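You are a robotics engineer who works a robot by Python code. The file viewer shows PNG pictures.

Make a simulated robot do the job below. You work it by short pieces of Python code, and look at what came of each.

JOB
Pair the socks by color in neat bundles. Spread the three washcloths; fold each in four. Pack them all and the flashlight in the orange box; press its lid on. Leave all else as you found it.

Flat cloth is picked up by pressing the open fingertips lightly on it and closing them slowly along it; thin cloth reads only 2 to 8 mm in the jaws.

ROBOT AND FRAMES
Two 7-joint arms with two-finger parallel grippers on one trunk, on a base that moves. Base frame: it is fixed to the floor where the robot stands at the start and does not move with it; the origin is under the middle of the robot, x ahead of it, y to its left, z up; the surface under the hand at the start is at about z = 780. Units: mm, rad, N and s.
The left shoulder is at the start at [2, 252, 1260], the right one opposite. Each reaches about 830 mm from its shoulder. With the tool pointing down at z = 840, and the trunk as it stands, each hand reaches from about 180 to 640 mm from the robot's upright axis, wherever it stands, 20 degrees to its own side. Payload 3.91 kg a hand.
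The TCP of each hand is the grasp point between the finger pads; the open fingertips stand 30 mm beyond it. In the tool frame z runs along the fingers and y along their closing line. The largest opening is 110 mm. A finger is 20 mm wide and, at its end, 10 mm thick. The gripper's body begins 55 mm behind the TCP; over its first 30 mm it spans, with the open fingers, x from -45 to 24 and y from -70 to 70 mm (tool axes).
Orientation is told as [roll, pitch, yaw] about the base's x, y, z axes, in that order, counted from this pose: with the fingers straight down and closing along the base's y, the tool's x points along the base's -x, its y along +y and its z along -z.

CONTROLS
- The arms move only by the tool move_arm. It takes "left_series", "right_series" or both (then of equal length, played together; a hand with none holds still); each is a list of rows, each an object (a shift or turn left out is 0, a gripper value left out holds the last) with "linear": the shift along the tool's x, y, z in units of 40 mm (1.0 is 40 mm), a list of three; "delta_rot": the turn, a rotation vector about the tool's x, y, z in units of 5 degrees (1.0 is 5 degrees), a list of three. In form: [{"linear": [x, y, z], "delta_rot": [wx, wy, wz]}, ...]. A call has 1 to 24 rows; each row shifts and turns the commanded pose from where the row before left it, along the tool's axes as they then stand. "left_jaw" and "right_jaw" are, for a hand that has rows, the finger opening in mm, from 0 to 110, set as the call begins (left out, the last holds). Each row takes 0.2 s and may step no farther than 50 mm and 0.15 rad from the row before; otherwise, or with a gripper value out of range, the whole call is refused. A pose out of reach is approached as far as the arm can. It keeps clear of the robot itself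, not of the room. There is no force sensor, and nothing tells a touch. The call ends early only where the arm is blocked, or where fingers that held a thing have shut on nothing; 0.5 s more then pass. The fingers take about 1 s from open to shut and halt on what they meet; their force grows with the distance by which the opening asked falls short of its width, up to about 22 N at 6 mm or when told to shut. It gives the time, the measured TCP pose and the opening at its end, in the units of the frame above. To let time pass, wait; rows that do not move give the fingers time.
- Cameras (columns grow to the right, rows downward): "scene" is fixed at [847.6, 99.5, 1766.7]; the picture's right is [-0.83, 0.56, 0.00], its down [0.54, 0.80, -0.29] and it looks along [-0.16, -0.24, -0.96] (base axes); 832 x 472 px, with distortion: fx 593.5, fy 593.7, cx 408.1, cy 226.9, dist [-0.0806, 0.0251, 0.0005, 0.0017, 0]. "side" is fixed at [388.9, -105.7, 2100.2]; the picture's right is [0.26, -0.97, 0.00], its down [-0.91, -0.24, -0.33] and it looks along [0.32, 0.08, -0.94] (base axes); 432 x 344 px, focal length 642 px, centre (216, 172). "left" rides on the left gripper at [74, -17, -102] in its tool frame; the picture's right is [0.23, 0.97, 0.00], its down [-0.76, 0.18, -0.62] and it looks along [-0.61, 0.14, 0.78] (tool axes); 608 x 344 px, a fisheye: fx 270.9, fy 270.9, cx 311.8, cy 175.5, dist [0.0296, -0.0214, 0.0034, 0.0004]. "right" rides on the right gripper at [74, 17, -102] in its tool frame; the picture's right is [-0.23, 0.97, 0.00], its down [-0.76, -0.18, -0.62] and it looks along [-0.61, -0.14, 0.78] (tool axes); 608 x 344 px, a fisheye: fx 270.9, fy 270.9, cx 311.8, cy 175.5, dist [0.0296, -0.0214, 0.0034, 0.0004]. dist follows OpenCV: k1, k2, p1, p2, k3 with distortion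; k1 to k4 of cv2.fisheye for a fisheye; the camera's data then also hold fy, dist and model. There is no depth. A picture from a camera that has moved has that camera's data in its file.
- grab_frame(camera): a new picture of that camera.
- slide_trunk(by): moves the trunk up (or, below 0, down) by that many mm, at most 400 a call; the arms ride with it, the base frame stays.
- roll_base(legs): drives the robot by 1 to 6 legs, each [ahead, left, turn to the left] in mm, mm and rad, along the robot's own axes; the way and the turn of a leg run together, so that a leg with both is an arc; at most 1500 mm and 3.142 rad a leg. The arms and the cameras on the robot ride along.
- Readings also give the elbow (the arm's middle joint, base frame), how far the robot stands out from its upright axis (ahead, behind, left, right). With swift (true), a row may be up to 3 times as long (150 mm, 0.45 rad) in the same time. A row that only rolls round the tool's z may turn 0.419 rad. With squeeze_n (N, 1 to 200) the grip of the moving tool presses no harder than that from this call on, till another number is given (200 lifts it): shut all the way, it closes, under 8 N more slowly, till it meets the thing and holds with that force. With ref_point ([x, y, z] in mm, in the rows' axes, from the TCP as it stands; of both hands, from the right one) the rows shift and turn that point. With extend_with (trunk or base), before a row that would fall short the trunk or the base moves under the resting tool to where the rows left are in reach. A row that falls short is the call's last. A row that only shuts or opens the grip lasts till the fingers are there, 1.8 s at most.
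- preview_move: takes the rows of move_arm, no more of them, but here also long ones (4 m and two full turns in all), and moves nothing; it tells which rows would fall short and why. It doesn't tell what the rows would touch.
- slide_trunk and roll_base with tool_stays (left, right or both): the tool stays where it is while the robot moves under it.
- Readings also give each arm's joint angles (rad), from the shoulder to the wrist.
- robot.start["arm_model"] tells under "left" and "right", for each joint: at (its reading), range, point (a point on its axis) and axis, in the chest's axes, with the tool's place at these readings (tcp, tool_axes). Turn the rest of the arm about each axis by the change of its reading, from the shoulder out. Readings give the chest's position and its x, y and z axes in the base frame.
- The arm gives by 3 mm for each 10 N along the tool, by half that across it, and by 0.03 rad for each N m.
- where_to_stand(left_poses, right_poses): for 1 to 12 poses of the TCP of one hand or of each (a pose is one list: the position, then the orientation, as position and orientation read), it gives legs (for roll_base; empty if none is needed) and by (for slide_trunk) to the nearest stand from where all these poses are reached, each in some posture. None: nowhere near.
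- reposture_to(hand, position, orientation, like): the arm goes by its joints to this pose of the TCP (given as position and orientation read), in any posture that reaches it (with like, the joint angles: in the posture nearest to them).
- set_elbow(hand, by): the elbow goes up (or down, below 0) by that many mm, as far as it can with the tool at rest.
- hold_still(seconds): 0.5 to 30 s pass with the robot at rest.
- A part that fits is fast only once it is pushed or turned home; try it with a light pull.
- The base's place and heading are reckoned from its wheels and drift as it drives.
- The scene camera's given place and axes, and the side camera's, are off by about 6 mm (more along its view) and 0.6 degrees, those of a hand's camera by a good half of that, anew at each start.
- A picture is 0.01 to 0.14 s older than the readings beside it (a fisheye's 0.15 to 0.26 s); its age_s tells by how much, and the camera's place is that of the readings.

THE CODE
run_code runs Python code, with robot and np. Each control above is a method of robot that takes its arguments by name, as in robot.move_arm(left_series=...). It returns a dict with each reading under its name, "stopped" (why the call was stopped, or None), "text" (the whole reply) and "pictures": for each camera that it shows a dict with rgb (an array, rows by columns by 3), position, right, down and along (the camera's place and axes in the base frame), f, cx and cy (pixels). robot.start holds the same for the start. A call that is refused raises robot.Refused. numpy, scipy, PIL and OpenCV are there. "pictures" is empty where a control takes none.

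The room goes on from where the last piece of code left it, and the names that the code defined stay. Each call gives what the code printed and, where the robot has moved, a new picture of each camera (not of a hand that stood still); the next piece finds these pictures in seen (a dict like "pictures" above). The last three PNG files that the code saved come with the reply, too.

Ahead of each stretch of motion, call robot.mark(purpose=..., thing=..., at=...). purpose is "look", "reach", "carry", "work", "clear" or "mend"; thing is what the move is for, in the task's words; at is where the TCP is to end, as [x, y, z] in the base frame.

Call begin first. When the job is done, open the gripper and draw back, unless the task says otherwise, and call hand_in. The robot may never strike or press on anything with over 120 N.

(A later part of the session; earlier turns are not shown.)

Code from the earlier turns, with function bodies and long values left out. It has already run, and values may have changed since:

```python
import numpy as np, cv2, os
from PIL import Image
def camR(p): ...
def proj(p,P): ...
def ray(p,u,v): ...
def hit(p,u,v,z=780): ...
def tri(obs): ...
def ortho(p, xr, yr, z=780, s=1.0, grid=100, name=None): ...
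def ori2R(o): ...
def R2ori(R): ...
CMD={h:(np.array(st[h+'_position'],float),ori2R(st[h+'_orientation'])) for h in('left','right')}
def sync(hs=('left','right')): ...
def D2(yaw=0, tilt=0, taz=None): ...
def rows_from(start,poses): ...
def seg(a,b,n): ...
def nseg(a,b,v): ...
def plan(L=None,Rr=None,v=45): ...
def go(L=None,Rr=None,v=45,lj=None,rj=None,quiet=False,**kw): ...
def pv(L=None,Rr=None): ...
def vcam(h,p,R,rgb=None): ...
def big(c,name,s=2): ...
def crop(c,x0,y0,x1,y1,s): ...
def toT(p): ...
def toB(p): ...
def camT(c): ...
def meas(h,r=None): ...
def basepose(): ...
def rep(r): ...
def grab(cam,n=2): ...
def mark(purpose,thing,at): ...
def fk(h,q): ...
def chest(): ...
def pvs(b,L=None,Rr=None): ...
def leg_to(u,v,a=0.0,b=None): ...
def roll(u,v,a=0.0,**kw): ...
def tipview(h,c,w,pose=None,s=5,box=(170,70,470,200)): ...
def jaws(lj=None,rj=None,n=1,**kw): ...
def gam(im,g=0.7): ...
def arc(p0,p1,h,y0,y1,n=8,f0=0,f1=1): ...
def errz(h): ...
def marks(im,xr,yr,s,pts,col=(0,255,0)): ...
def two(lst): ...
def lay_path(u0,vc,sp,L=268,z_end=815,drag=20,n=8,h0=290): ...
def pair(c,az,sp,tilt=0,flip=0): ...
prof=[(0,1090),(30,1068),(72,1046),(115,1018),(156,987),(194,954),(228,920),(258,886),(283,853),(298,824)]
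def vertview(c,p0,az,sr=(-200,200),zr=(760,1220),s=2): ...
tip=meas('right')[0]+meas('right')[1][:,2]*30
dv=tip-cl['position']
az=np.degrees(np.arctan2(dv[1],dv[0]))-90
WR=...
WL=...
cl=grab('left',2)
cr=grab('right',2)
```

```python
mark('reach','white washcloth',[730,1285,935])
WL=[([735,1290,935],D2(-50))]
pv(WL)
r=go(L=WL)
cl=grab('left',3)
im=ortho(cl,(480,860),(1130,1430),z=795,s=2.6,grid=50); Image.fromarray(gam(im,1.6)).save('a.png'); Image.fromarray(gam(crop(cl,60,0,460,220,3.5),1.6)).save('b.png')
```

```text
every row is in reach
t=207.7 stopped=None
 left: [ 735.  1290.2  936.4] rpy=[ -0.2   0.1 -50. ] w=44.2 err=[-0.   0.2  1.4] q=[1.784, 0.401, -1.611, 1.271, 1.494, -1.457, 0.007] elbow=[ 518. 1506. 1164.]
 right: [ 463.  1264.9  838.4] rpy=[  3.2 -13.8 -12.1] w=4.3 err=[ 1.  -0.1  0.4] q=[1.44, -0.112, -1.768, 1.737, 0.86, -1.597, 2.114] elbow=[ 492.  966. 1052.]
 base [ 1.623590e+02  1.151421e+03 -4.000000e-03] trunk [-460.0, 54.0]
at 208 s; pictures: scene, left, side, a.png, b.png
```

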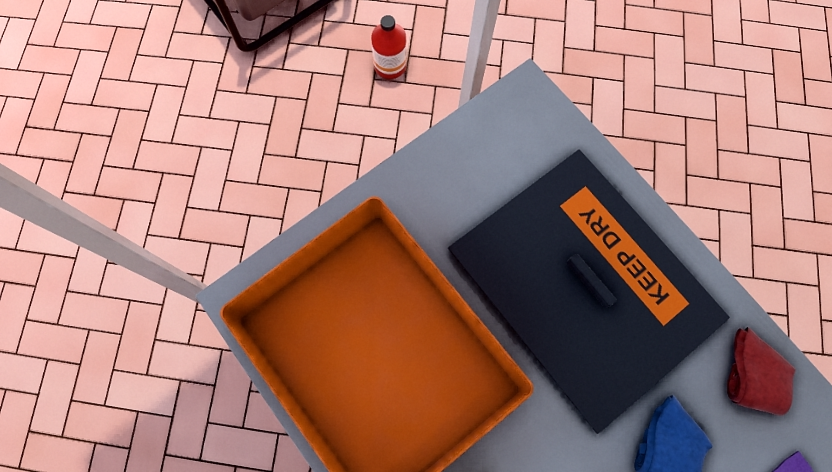

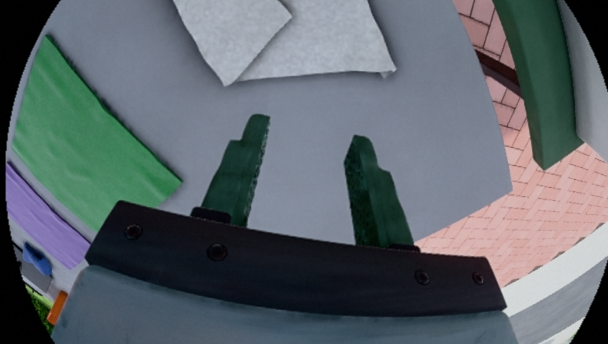

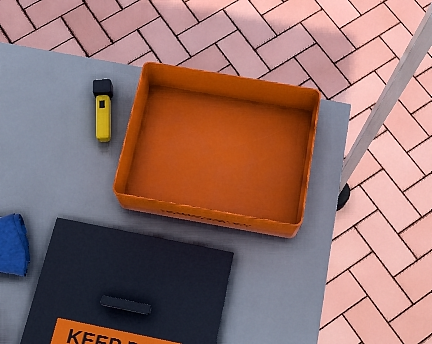

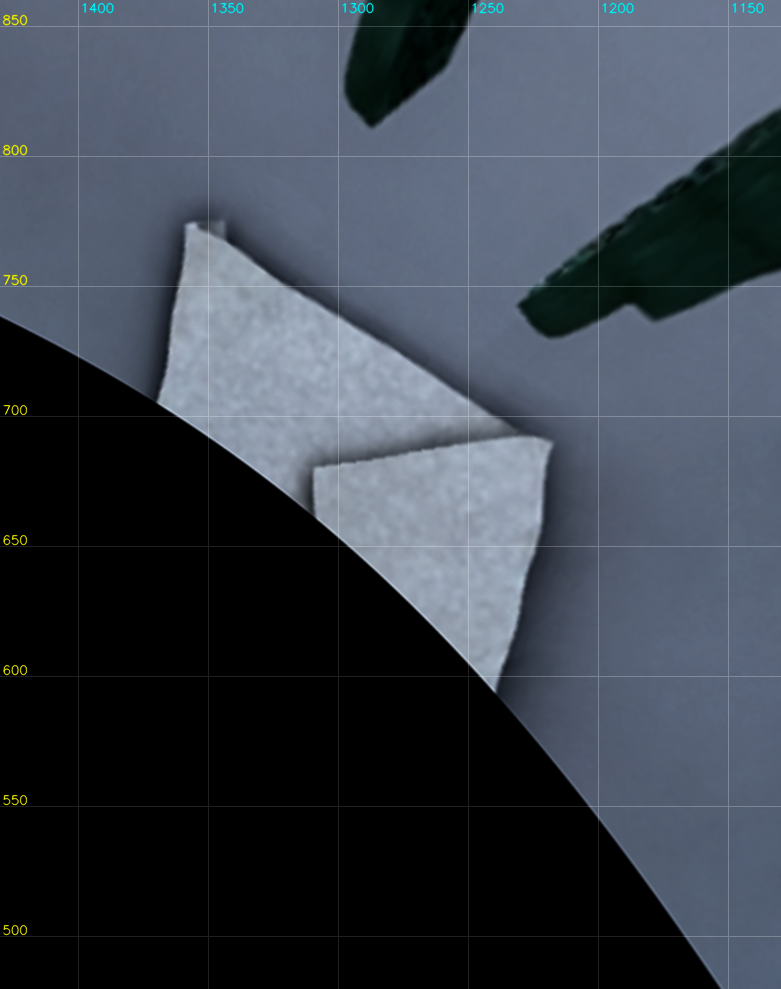

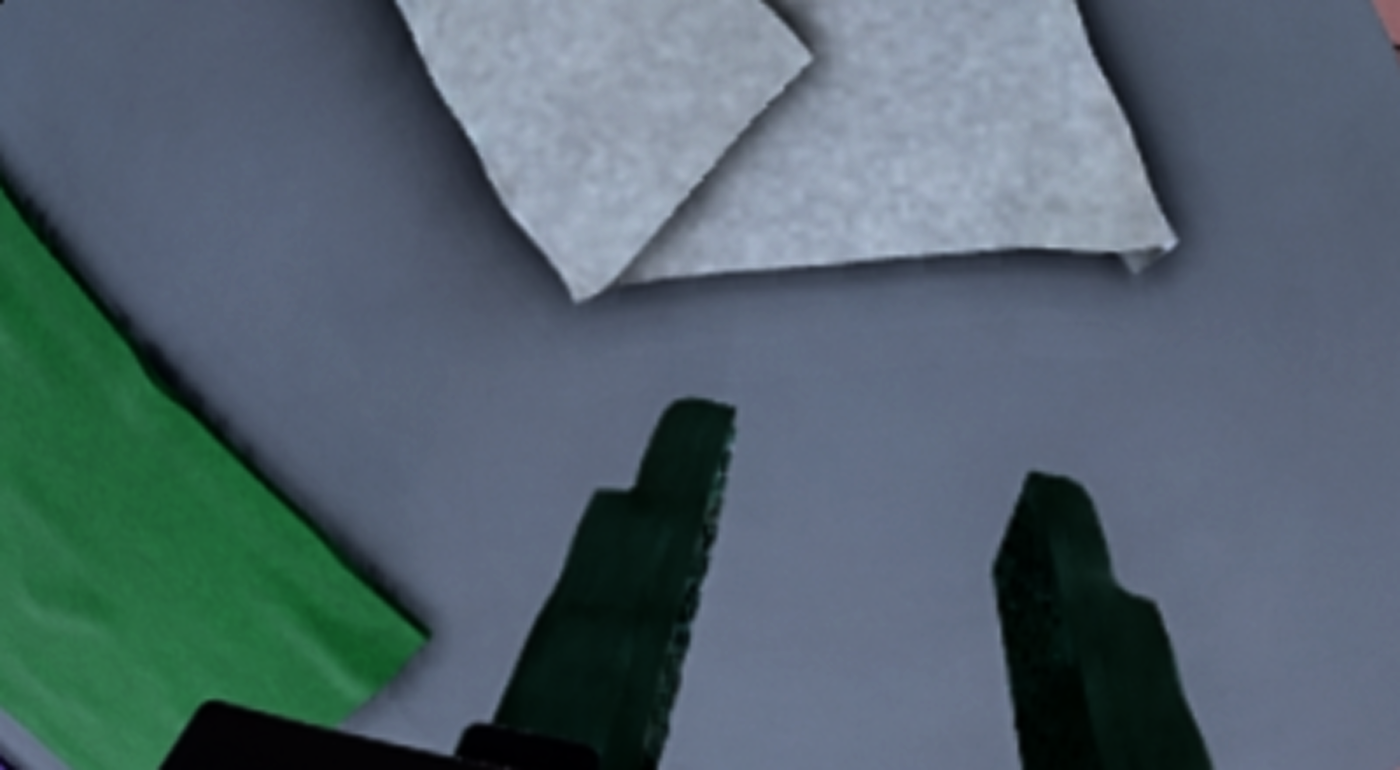

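```python
G=np.array([647,1291,0.])
mark('reach','white washcloth',G+[0,0,817])
WL=[(G+[0,0,870],D2(-79)),(G+[0,0,832],None),(G+[0,0,818],None)]
pv(WL)
r=go(L=WL,v=[35,20,7],lj=42)
cl=grab('left',2); Image.fromarray(gam(crop(cl,120,0,500,240,3.5),1.3)).save('a.png')
```

```text
every row is in reach
t=209.7 stopped=None
 left: [ 647.2 1291.4  822.8] rpy=[ -0.1   0.1 -79.2] w=41.3 err=[0.2 0.4 4.8] q=[1.621, 0.503, -1.756, 1.552, 1.321, -1.257, -0.267] elbow=[ 494. 1538. 1115.]
 right: [ 462.5 1264.7  838.6] rpy=[  3.2 -13.8 -12.1] w=4.3 err=[ 0.5 -0.3  0.6] q=[1.436, -0.112, -1.77, 1.733, 0.859, -1.593, 2.112] elbow=[ 491.  965. 1053.]
 base [ 1.623590e+02  1.151421e+03 -4.000000e-03] trunk [-460.0, 54.0]
at 210 s; pictures: scene, left, side, a.png
```

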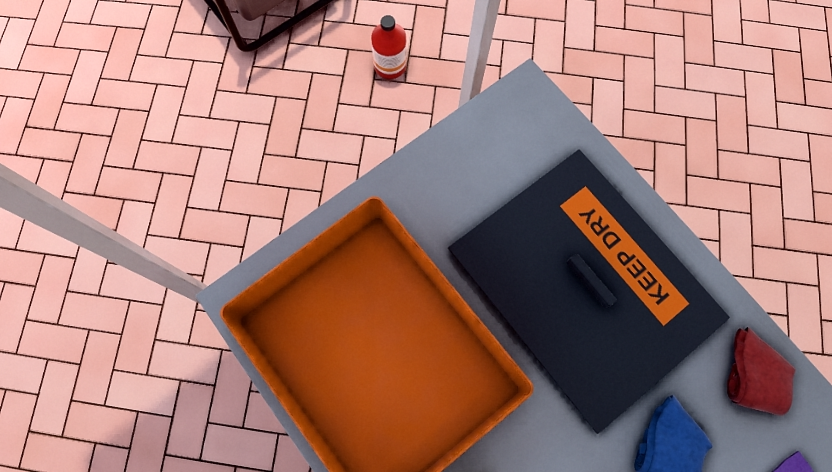

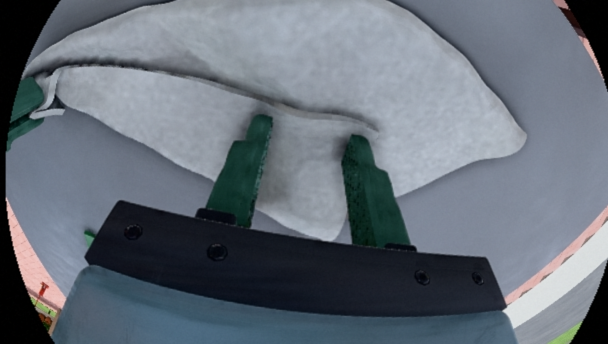

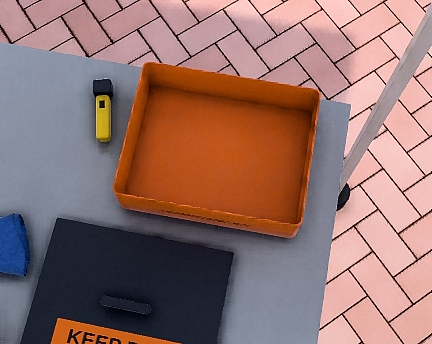

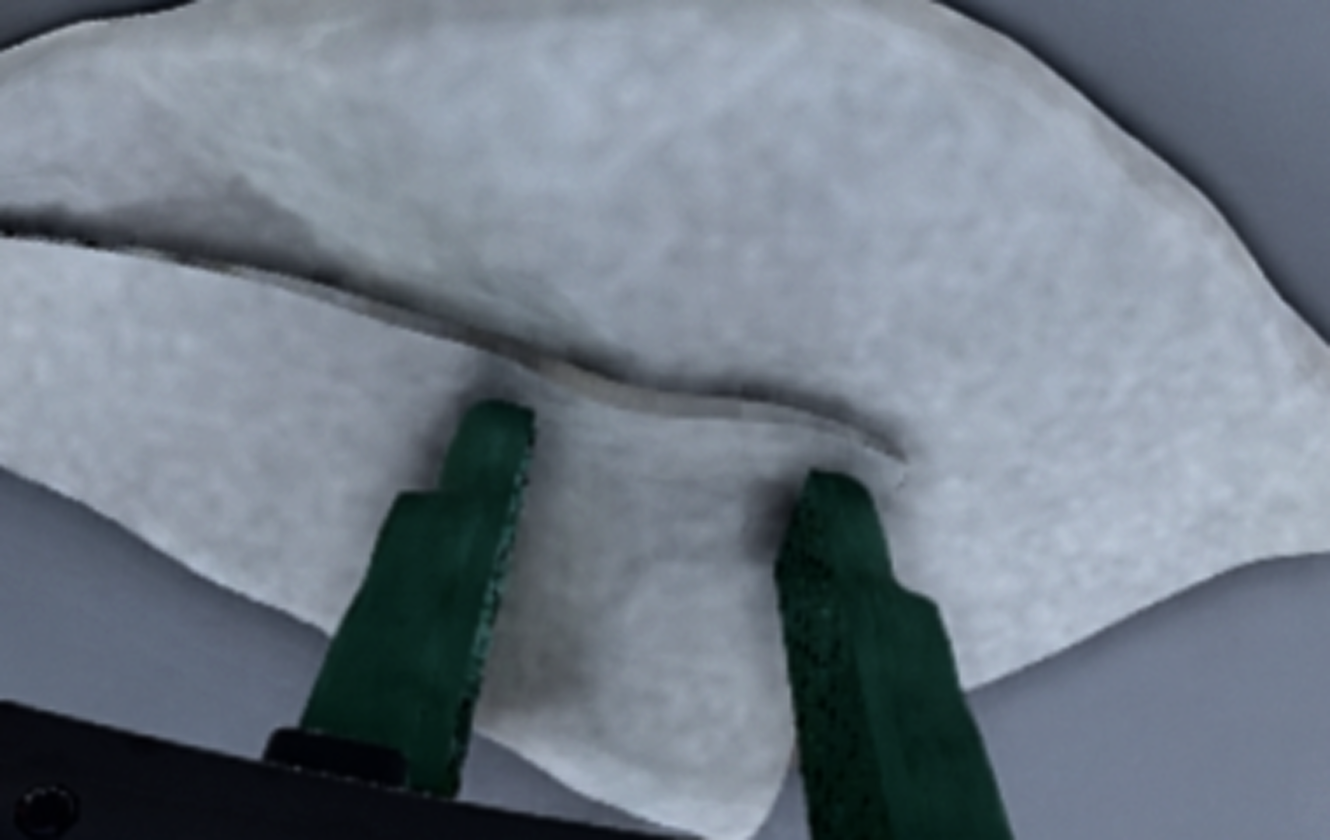

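```python
e=np.array([-0.98,-0.2,0])
r=go(L=[(G+e*17+[0,0,821],None)]*4,v=30,lj=0)
cl=grab('left',2); Image.fromarray(gam(crop(cl,120,0,500,240,3.5),1.3)).save('a.png')
```

```text
t=210.6 stopped=None
 left: [ 630.1 1286.5  824.1] rpy=[ -0.1   0.1 -79. ] w=6.0 err=[-0.2 -1.1  3.1] q=[1.618, 0.518, -1.758, 1.623, 1.299, -1.267, -0.206] elbow=[ 492. 1544. 1114.]
 right: [ 462.8 1264.6  838.6] rpy=[  3.2 -13.8 -12.1] w=4.3 err=[ 0.8 -0.4  0.6] q=[1.438, -0.112, -1.77, 1.733, 0.859, -1.593, 2.112] elbow=[ 491.  965. 1053.]
 base [ 1.623590e+02  1.151421e+03 -4.000000e-03] trunk [-460.0, 54.0]
at 211 s; pictures: scene, left, side, a.png
```

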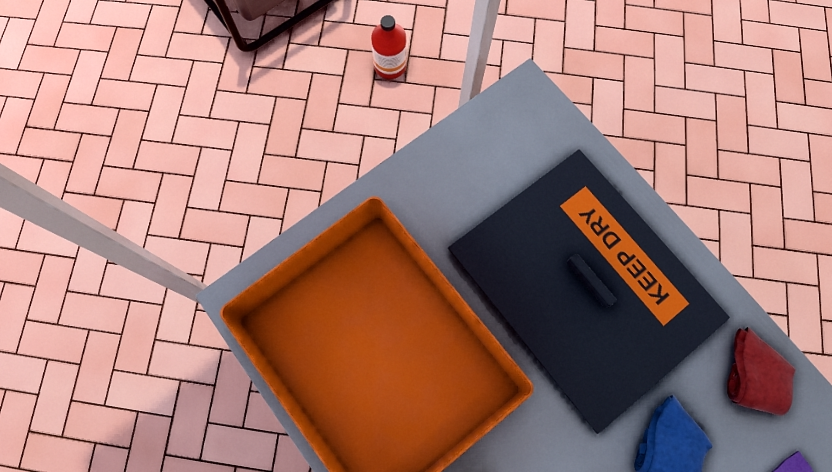

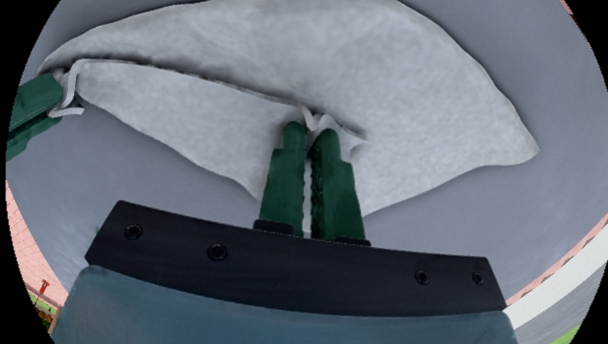

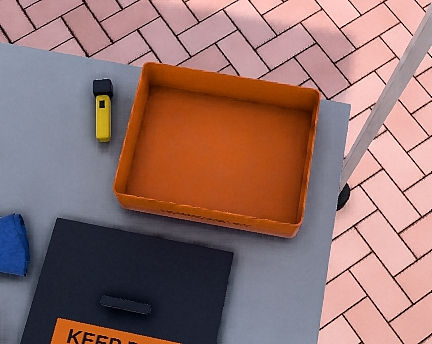

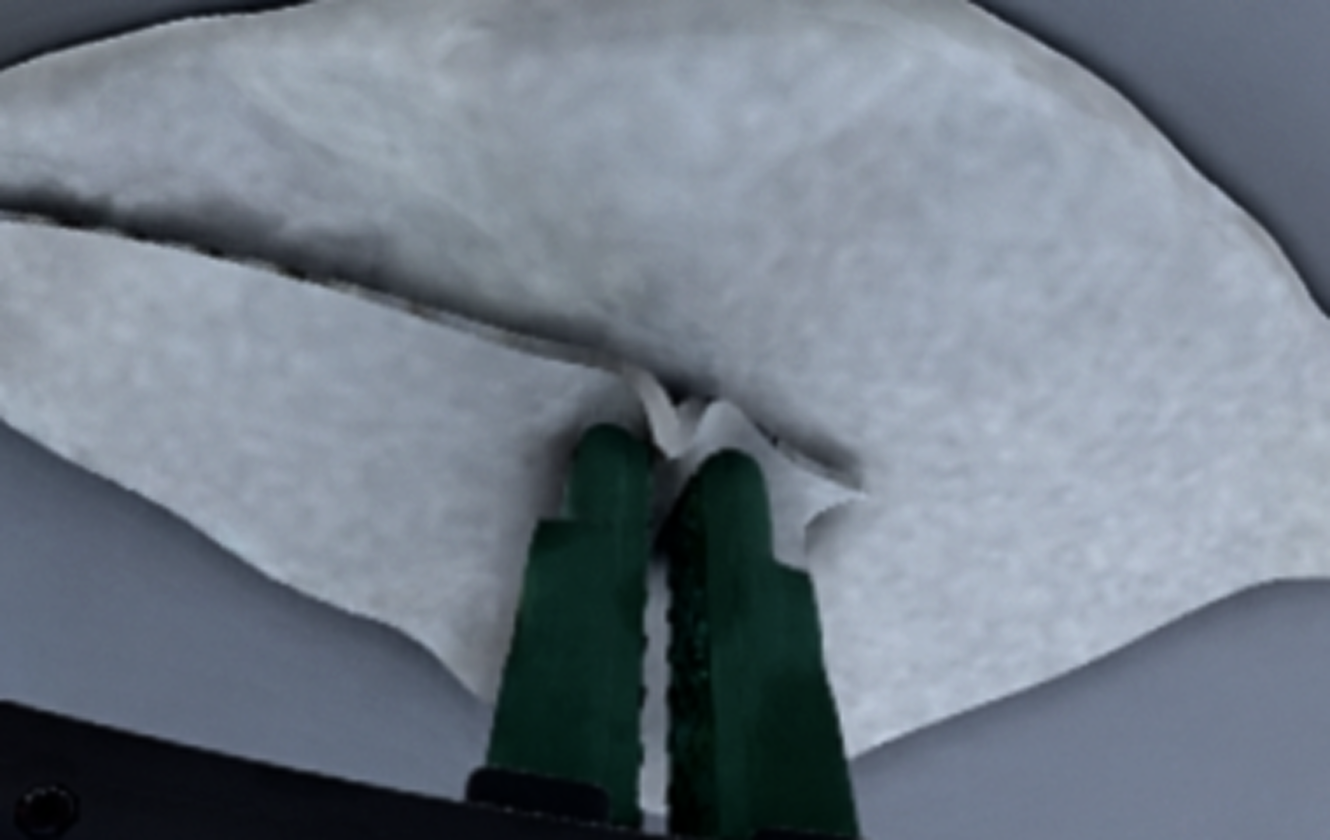

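```python
def pr(c,az,sp,ry,rt=0):
    l,rr=pair(c,az,sp); return l,(rr[0],D2(ry,rt,0))
mark('work','white washcloth',[720,1350,1120])
WL,WR=two([pr([555,1278,880],-80,160,-12,10),pr([610,1272,1000],-45,165,-8,5),pr([690,1265,1090],-10,170,-2,10),pr([720,1265,1122],0,171,0,15)])
pv(WL,WR)
r=go(L=WL,Rr=WR,v=[20,28,30,30])
cl=grab('left',1);cr=grab('right',1); big(cl,'a.png');big(cr,'b.png')
```

```text
every row is in reach
t=214.9 stopped=None
 left: [ 724.1 1352.  1124.5] rpy=[-0.1  0.  -0.1] w=4.3 err=[ 0.1 -1.   1. ] q=[2.08, 0.553, -1.525, 1.356, 1.693, -1.738, 0.819] elbow=[ 496. 1554. 1259.]
 right: [ 716.1 1177.4 1121.8] rpy=[ -0.1 -15.2  -0.1] w=4.3 err=[0.1 0.4 1.3] q=[1.944, 0.054, -1.312, 1.267, 1.283, -1.733, 1.159] elbow=[ 534.  910. 1227.]
 base [ 1.623590e+02  1.151421e+03 -4.000000e-03] trunk [-460.0, 54.0]
at 215 s; pictures: scene, right, left, side, a.png, b.png
```

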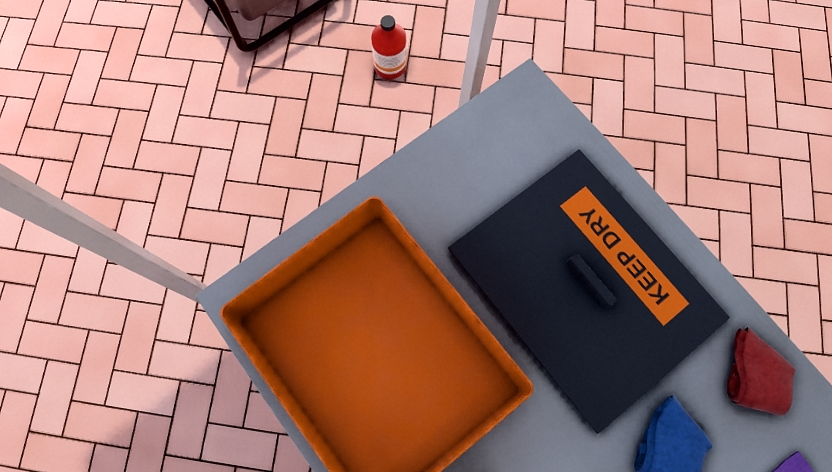

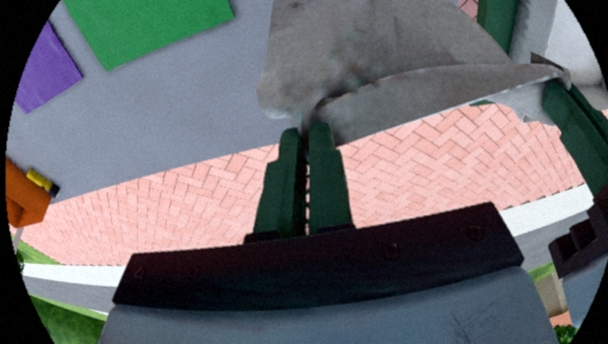

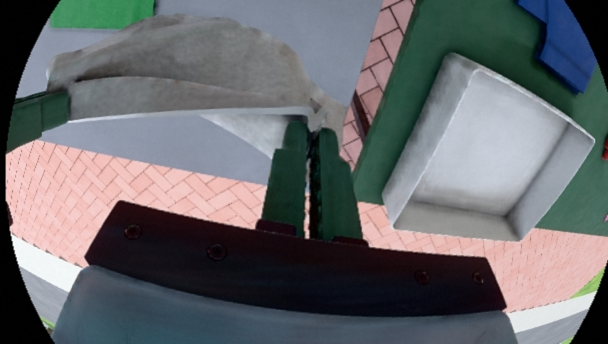

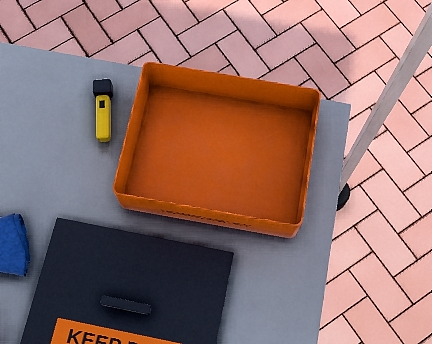

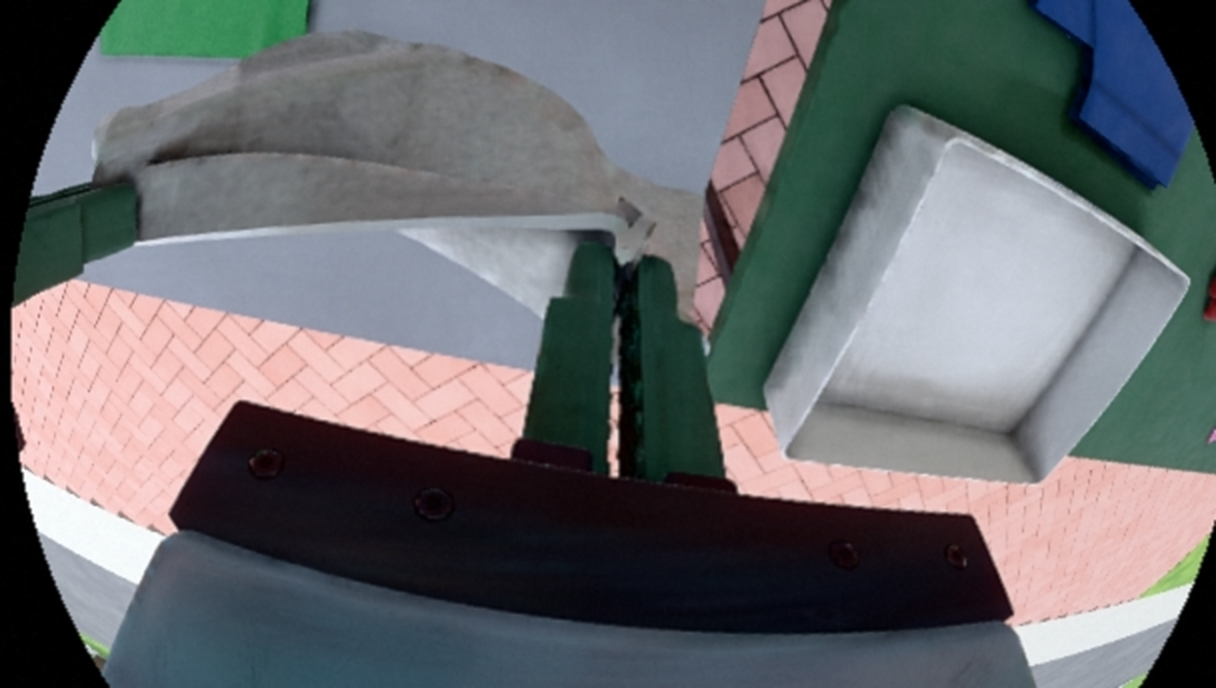

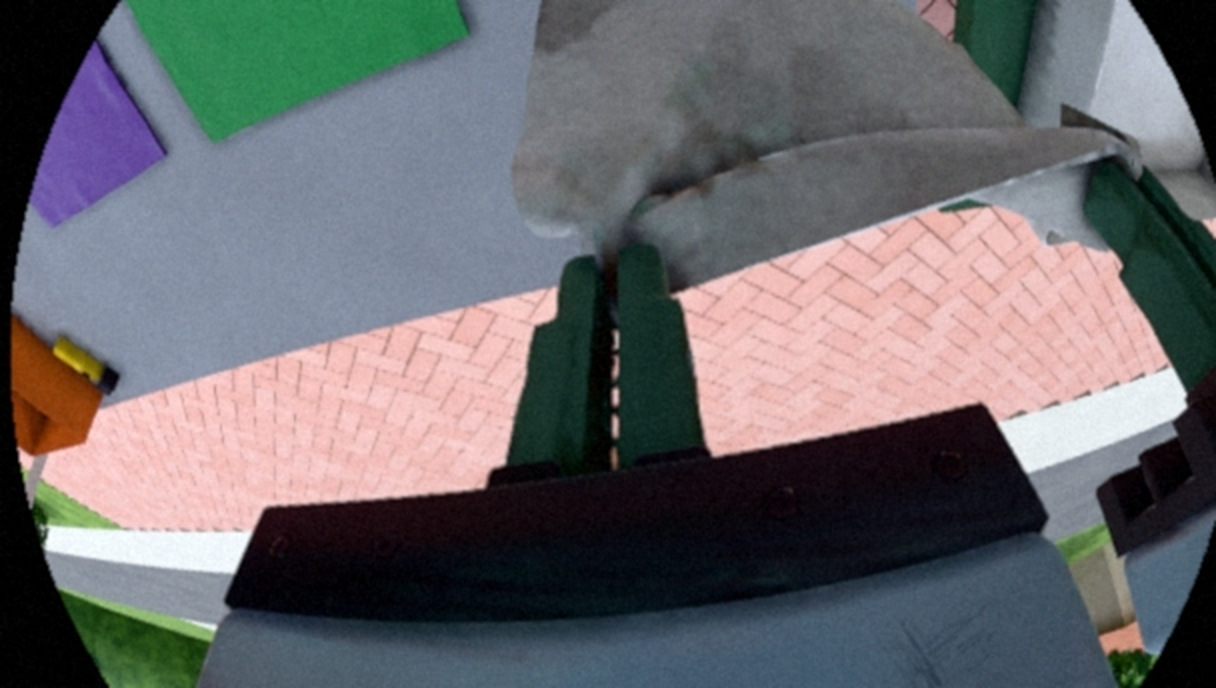

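```python
tl=[18,19,20,22,24,26,28,30,30,30]
PW=[]
for (x,z),t in zip(prof,tl):
    l,rr=pair([778-x,1263,z],0,171)
    PW.append((l,(rr[0]+[-30*np.sin(np.radians(t)),0,-30*(1-np.cos(np.radians(t)))],D2(0,t,0))))
WL,WR=two(PW); pv(WL,WR)
mark('work','white washcloth',WL[-1][0])
r=go(L=WL[:7],Rr=WR[:7],v=[30,40,48,48,48,48,48])
cl=grab('left',1);cr=grab('right',1)
ortho(cl,(400,850),(1030,1480),z=783,s=2,grid=50,name='a.png');ortho(cr,(400,850),(1030,1480),z=783,s=2,grid=50,name='b.png');
```

```text
every row is in reach
t=221.9 stopped=None
 left: [ 554.  1350.2  922.5] rpy=[-0.  -0.2 -0.1] w=4.3 err=[ 0.  -0.8  1. ] q=[1.768, 0.846, -1.714, 2.117, 1.363, -1.41, 1.295] elbow=[ 443. 1633. 1167.]
 right: [ 532.  1175.2  915.3] rpy=[  0.1 -28.2  -0.1] w=4.3 err=[0.1 0.2 0.3] q=[1.587, 0.161, -1.698, 2.046, 0.745, -1.716, 1.873] elbow=[ 517.  876. 1097.]
 base [ 1.623590e+02  1.151421e+03 -4.000000e-03] trunk [-460.0, 54.0]
at 222 s; pictures: scene, right, left, side, a.png, b.png
```

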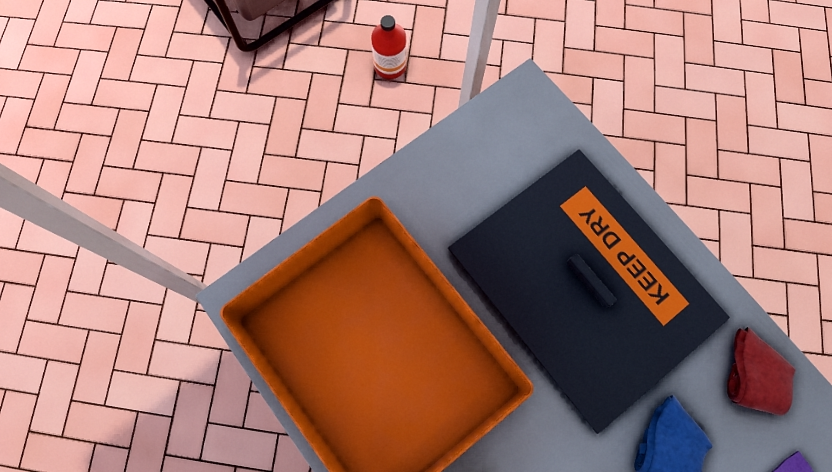

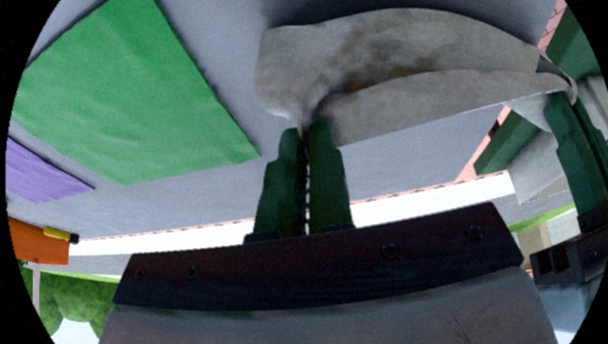

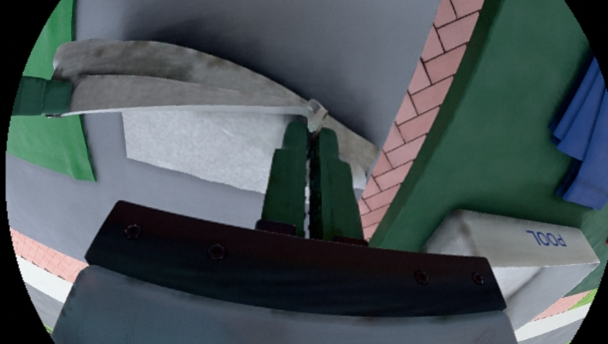

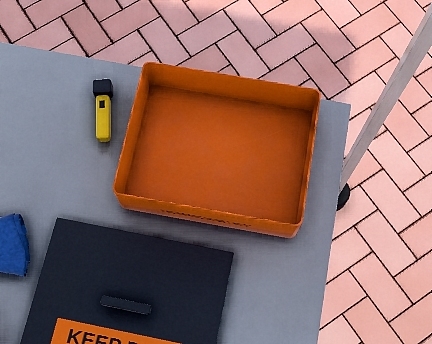

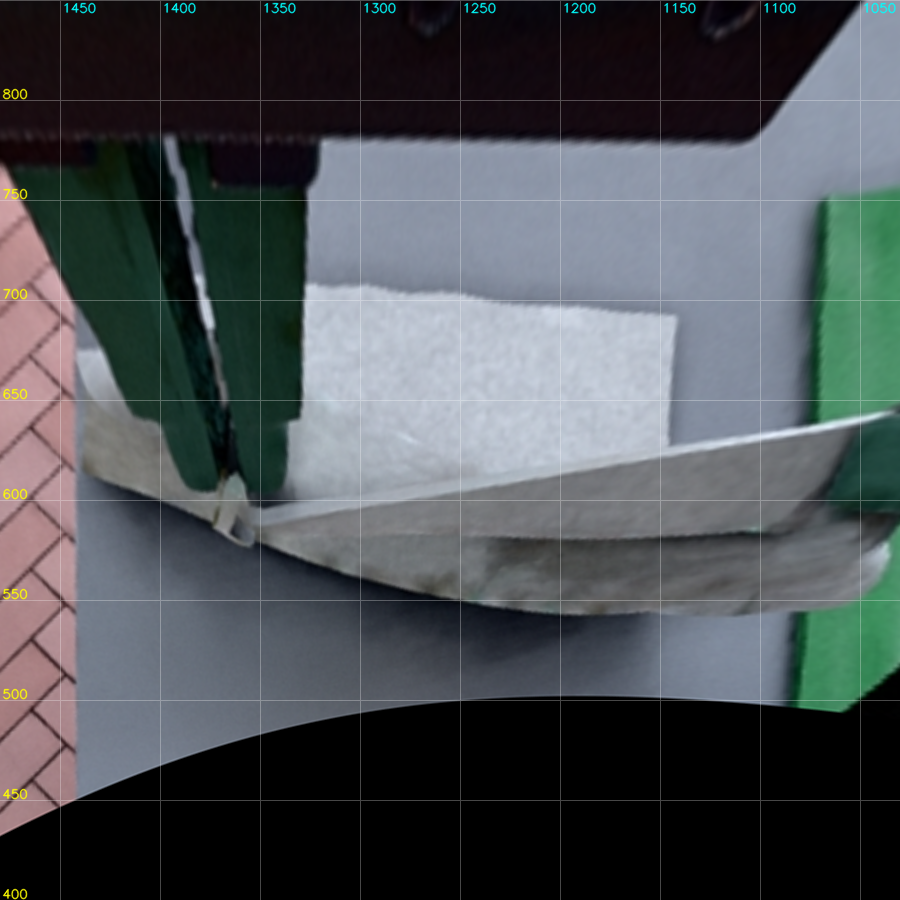

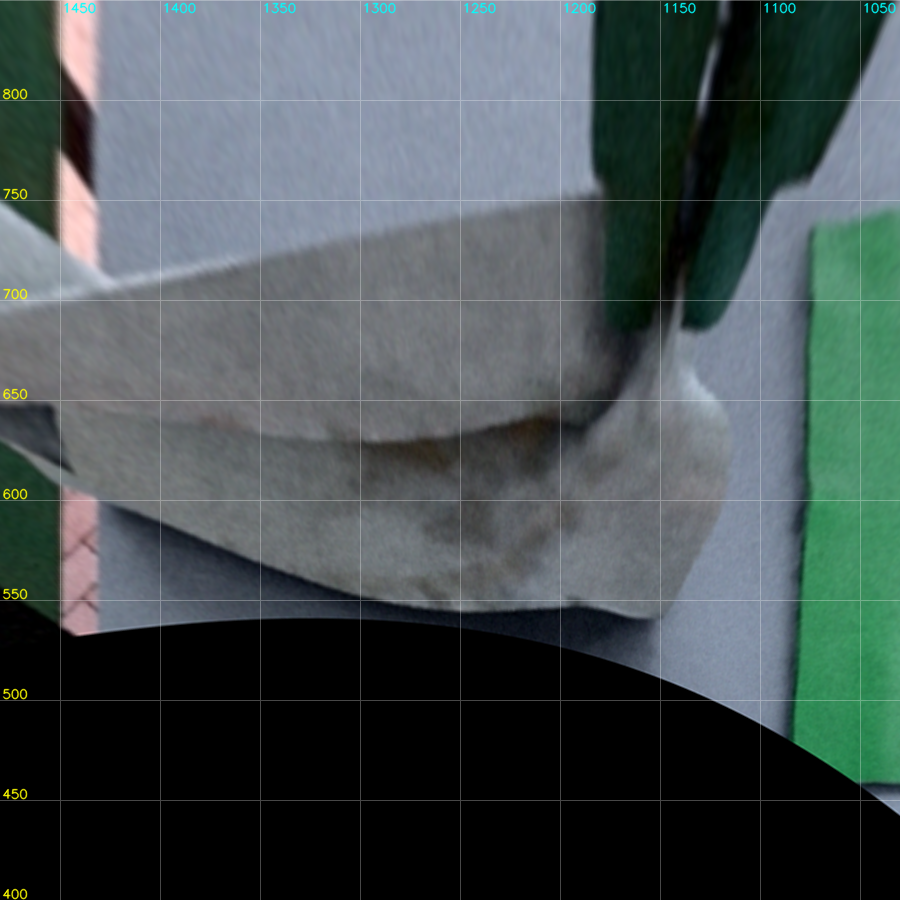

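```python
def wp(x,v,z,a,t,sp=171):
    l,rr=pair([x,v,z],a,sp)
    return (l,(rr[0]+[-30*np.sin(np.radians(t)),0,-30*(1-np.cos(np.radians(t)))],D2(a,t,a)))
for t in(30,20,10):
    WL,WR=two([wp(490,1270,890,-1,t),wp(450,1277,855,-3,t),wp(425,1280,826,-3,t),wp(420,1280,812,-3,t)])
    print(t); pv(WL,WR)
```

```text
30
every row is in reach
20
every row is in reach
10
every row is in reach
at 222 s; pictures: scene, side
```

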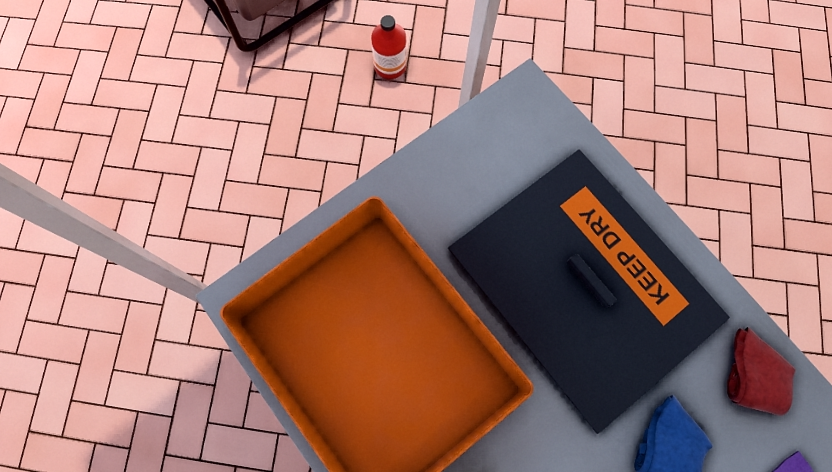

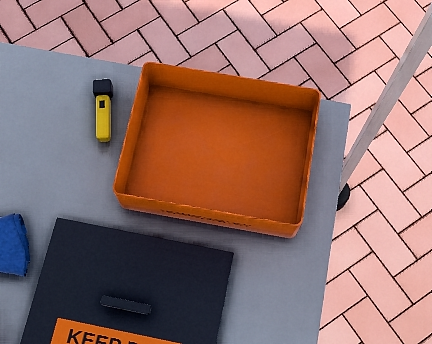

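```python
WL,WR=two([wp(492,1270,890,-1,30),wp(455,1277,856,-3,30),wp(428,1280,828,-3,30),wp(422,1280,820,-3,30)])
r=go(L=WL,Rr=WR,v=[45,42,35,12])
cl=grab('left',1);cr=grab('right',1); big(cl,'a.png');big(cr,'b.png')
```

```text
t=224.3 stopped=None
 left: [ 430.4 1367.3  822.4] rpy=[ 0.2 -0.1 -3. ] w=4.3 err=[-0.1 -0.6  0.9] q=[1.517, 0.944, -1.923, 2.358, 0.918, -1.299, 1.501] elbow=[ 400. 1657. 1114.]
 right: [ 399.3 1192.6  817. ] rpy=[  0.2 -30.4  -3.3] w=4.3 err=[0.8 0.5 2.5] q=[1.325, -0.042, -2.0, 2.044, 0.469, -1.864, 2.231] elbow=[ 472.  941. 1014.]
 base [ 1.624590e+02  1.151415e+03 -4.000000e-03] trunk [-460.0, 54.0]
at 224 s; pictures: scene, right, left, side, a.png, b.png
```

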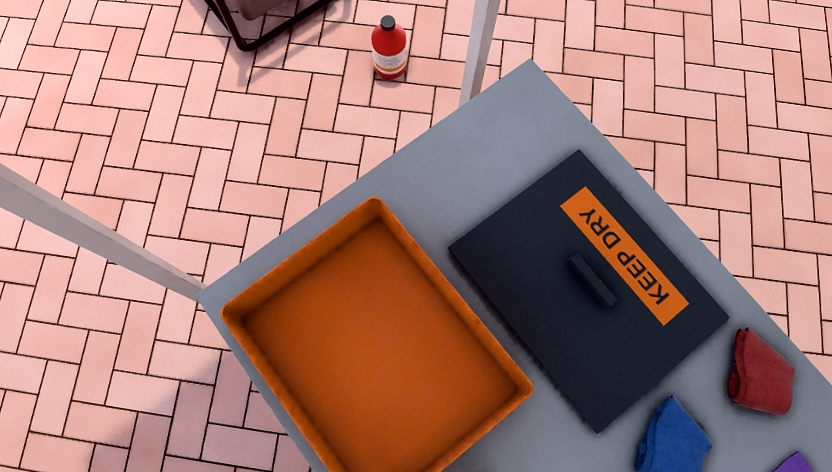

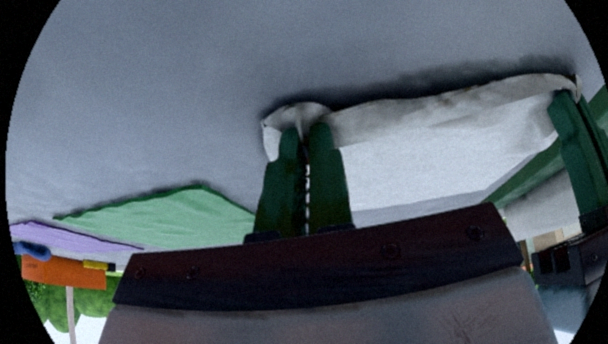

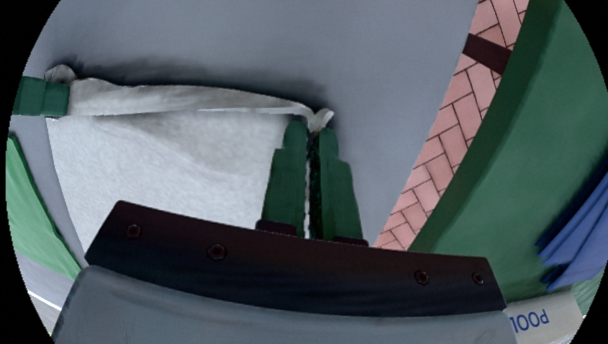

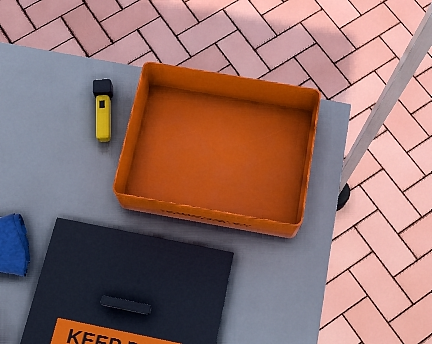

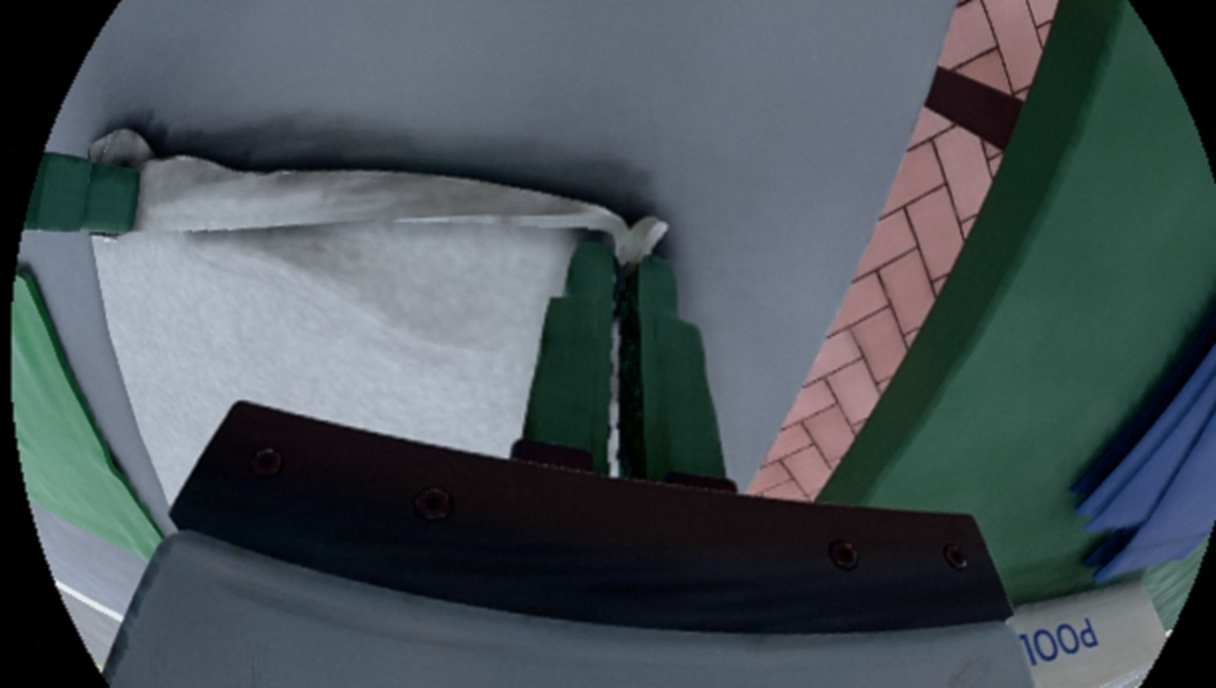

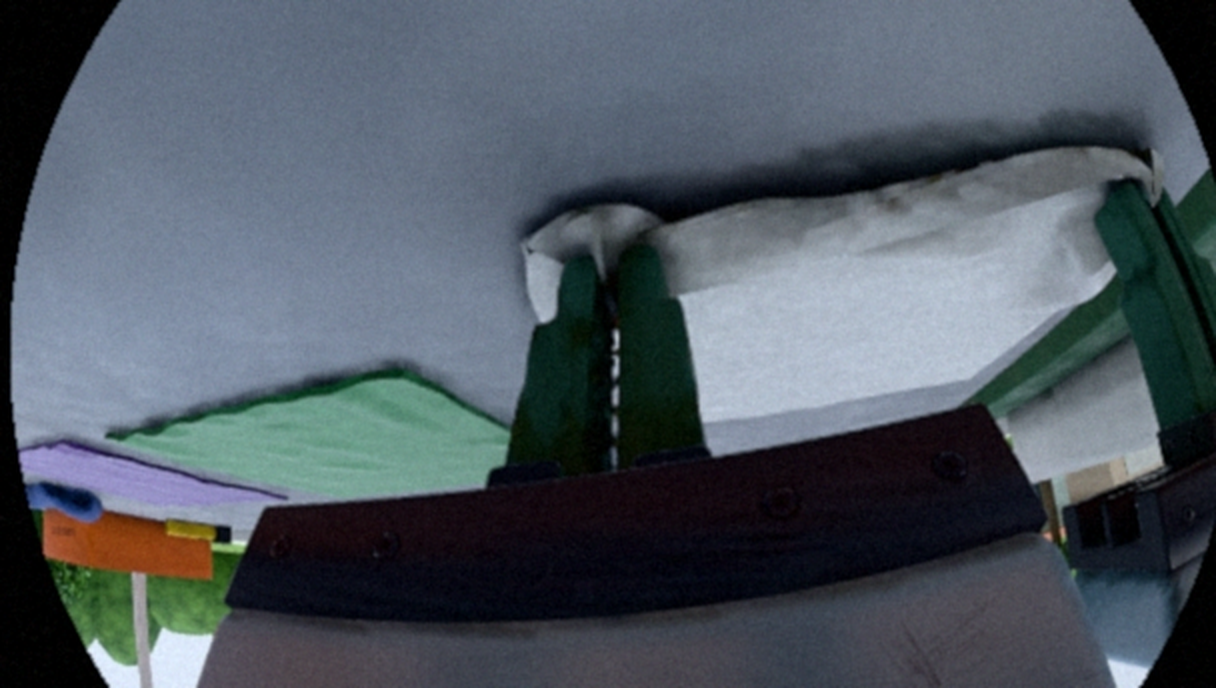

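```python
print(CMD)
cl=grab('left',3); cr=grab('right',3)
big(cl,'l.png'); big(cr,'r.png')
```

```text
{'left': (array([ 430.47472426, 1367.88282522,  821.5       ]), array([[-0.99862953,  0.05233596,  0.        ],
       [ 0.05233596,  0.99862953,  0.        ],
       [ 0.        ,  0.        , -1.        ]])), 'right': (array([ 398.52527574, 1192.11717478,  814.48076211]), array([[-8.64838546e-01,  5.23359562e-02,  4.99314767e-01],
       [ 4.53242676e-02,  9.98629535e-01, -2.61679781e-02],
       [-5.00000000e-01,  3.43128933e-18, -8.66025404e-01]]))}
at 224 s; pictures: l.png, r.png
```

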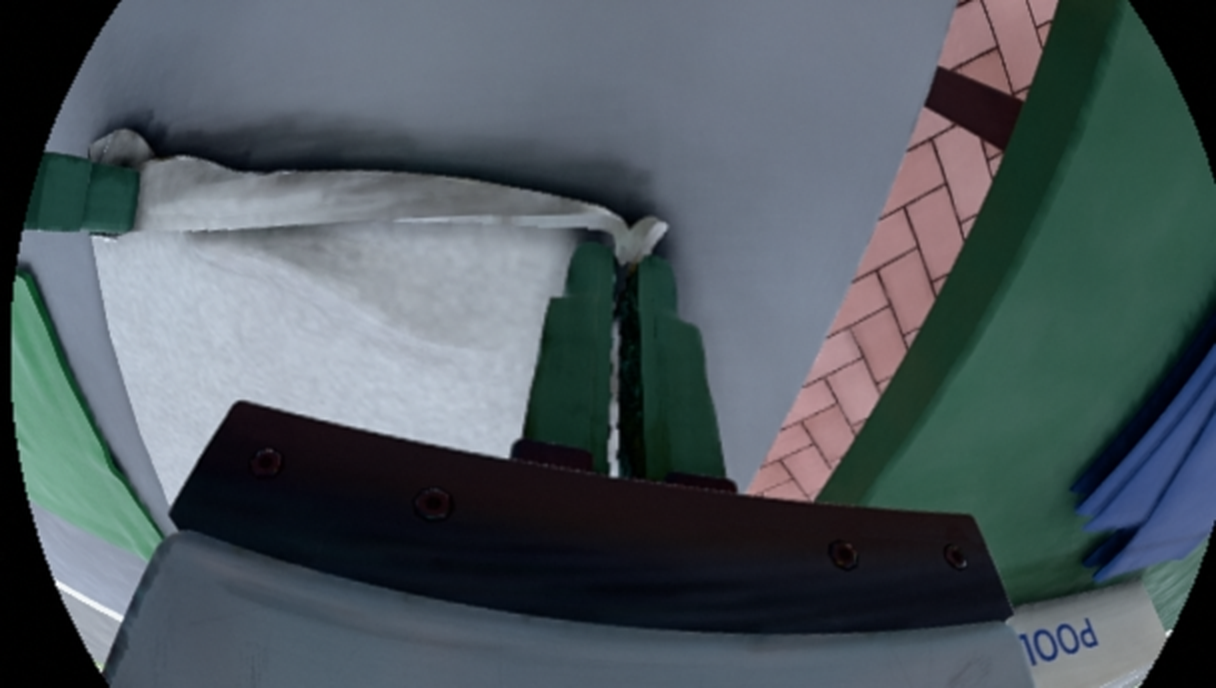

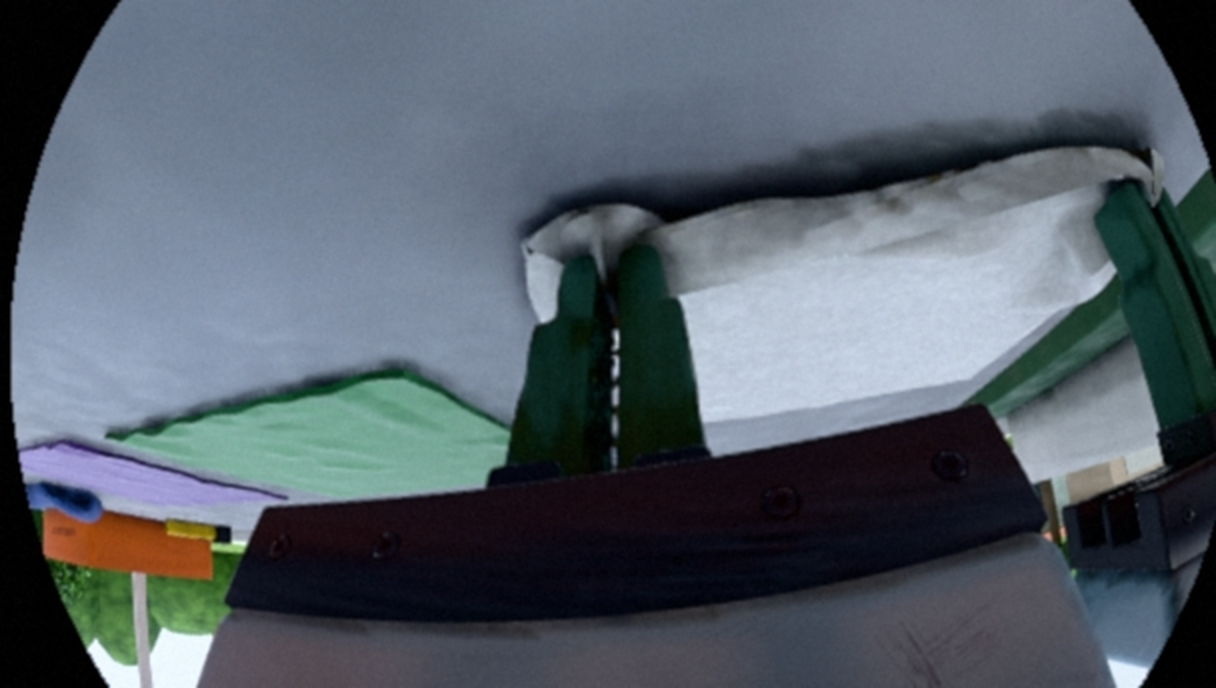

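```python
def tipT(tip,yaw,tilt,taz=None):
    R=D2(yaw,tilt,taz); return (np.array(tip,float)-30*R[:,2],R)
p,R=CMD['right']; tip=p+30*R[:,2]; print(tip)
for t in (40,45,50,55,60):
    print(t); pv(None,[tipT(tip+[-8,0,22],-3,t)])
```

```text
[ 413.50471876 1191.33213543  788.5       ]
40
every row is in reach
45
right hand would fall short: row 1 (row 1: the arm would meet the robot's body; short by 3.0 mm and 0.035 rad; no clear posture reaches the last pose from here; it does with the base -71.0 mm ahead and 71.0 to the left; it does with the tool turned by [-0.14, 0.192, -0.14] rad about the base axes; with extend_with the robot looks for a place from which the rows are in reach)
50
right hand would fall short: row 1 (row 1: the arm would meet the robot's body; short by 7.0 mm and 0.105 rad; no clear posture reaches the last pose from here; it does with the base -71.0 mm ahead and 71.0 to the left; it does with the tool turned by [0.0, 0.262, 0.0] rad about the base axes; with extend_with the robot looks for a place from which the rows are in reach)
55
right hand would fall short: row 1 (row 1: the arm would meet the robot's body; short by 9.0 mm and 0.175 rad; no clear posture reaches the last pose from here; it does with the base -71.0 mm ahead and 71.0 to the left; it does with the tool turned by [0.0, 0.262, 0.0] rad about the base axes; with extend_with the robot looks for a place from which the rows are in reach)
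60
right hand would fall short: row 1 (row 1: the arm would meet the robot's body; short by 10.0 mm and 0.262 rad; no clear posture reaches the last pose from here; it does with the base -71.0 mm ahead and 71.0 to the left; it does with the tool turned by [0.0, 0.524, 0.0] rad about the base axes; with extend_with the robot looks for a place from which the rows are in reach)
at 224 s; pictures: scene, side
```

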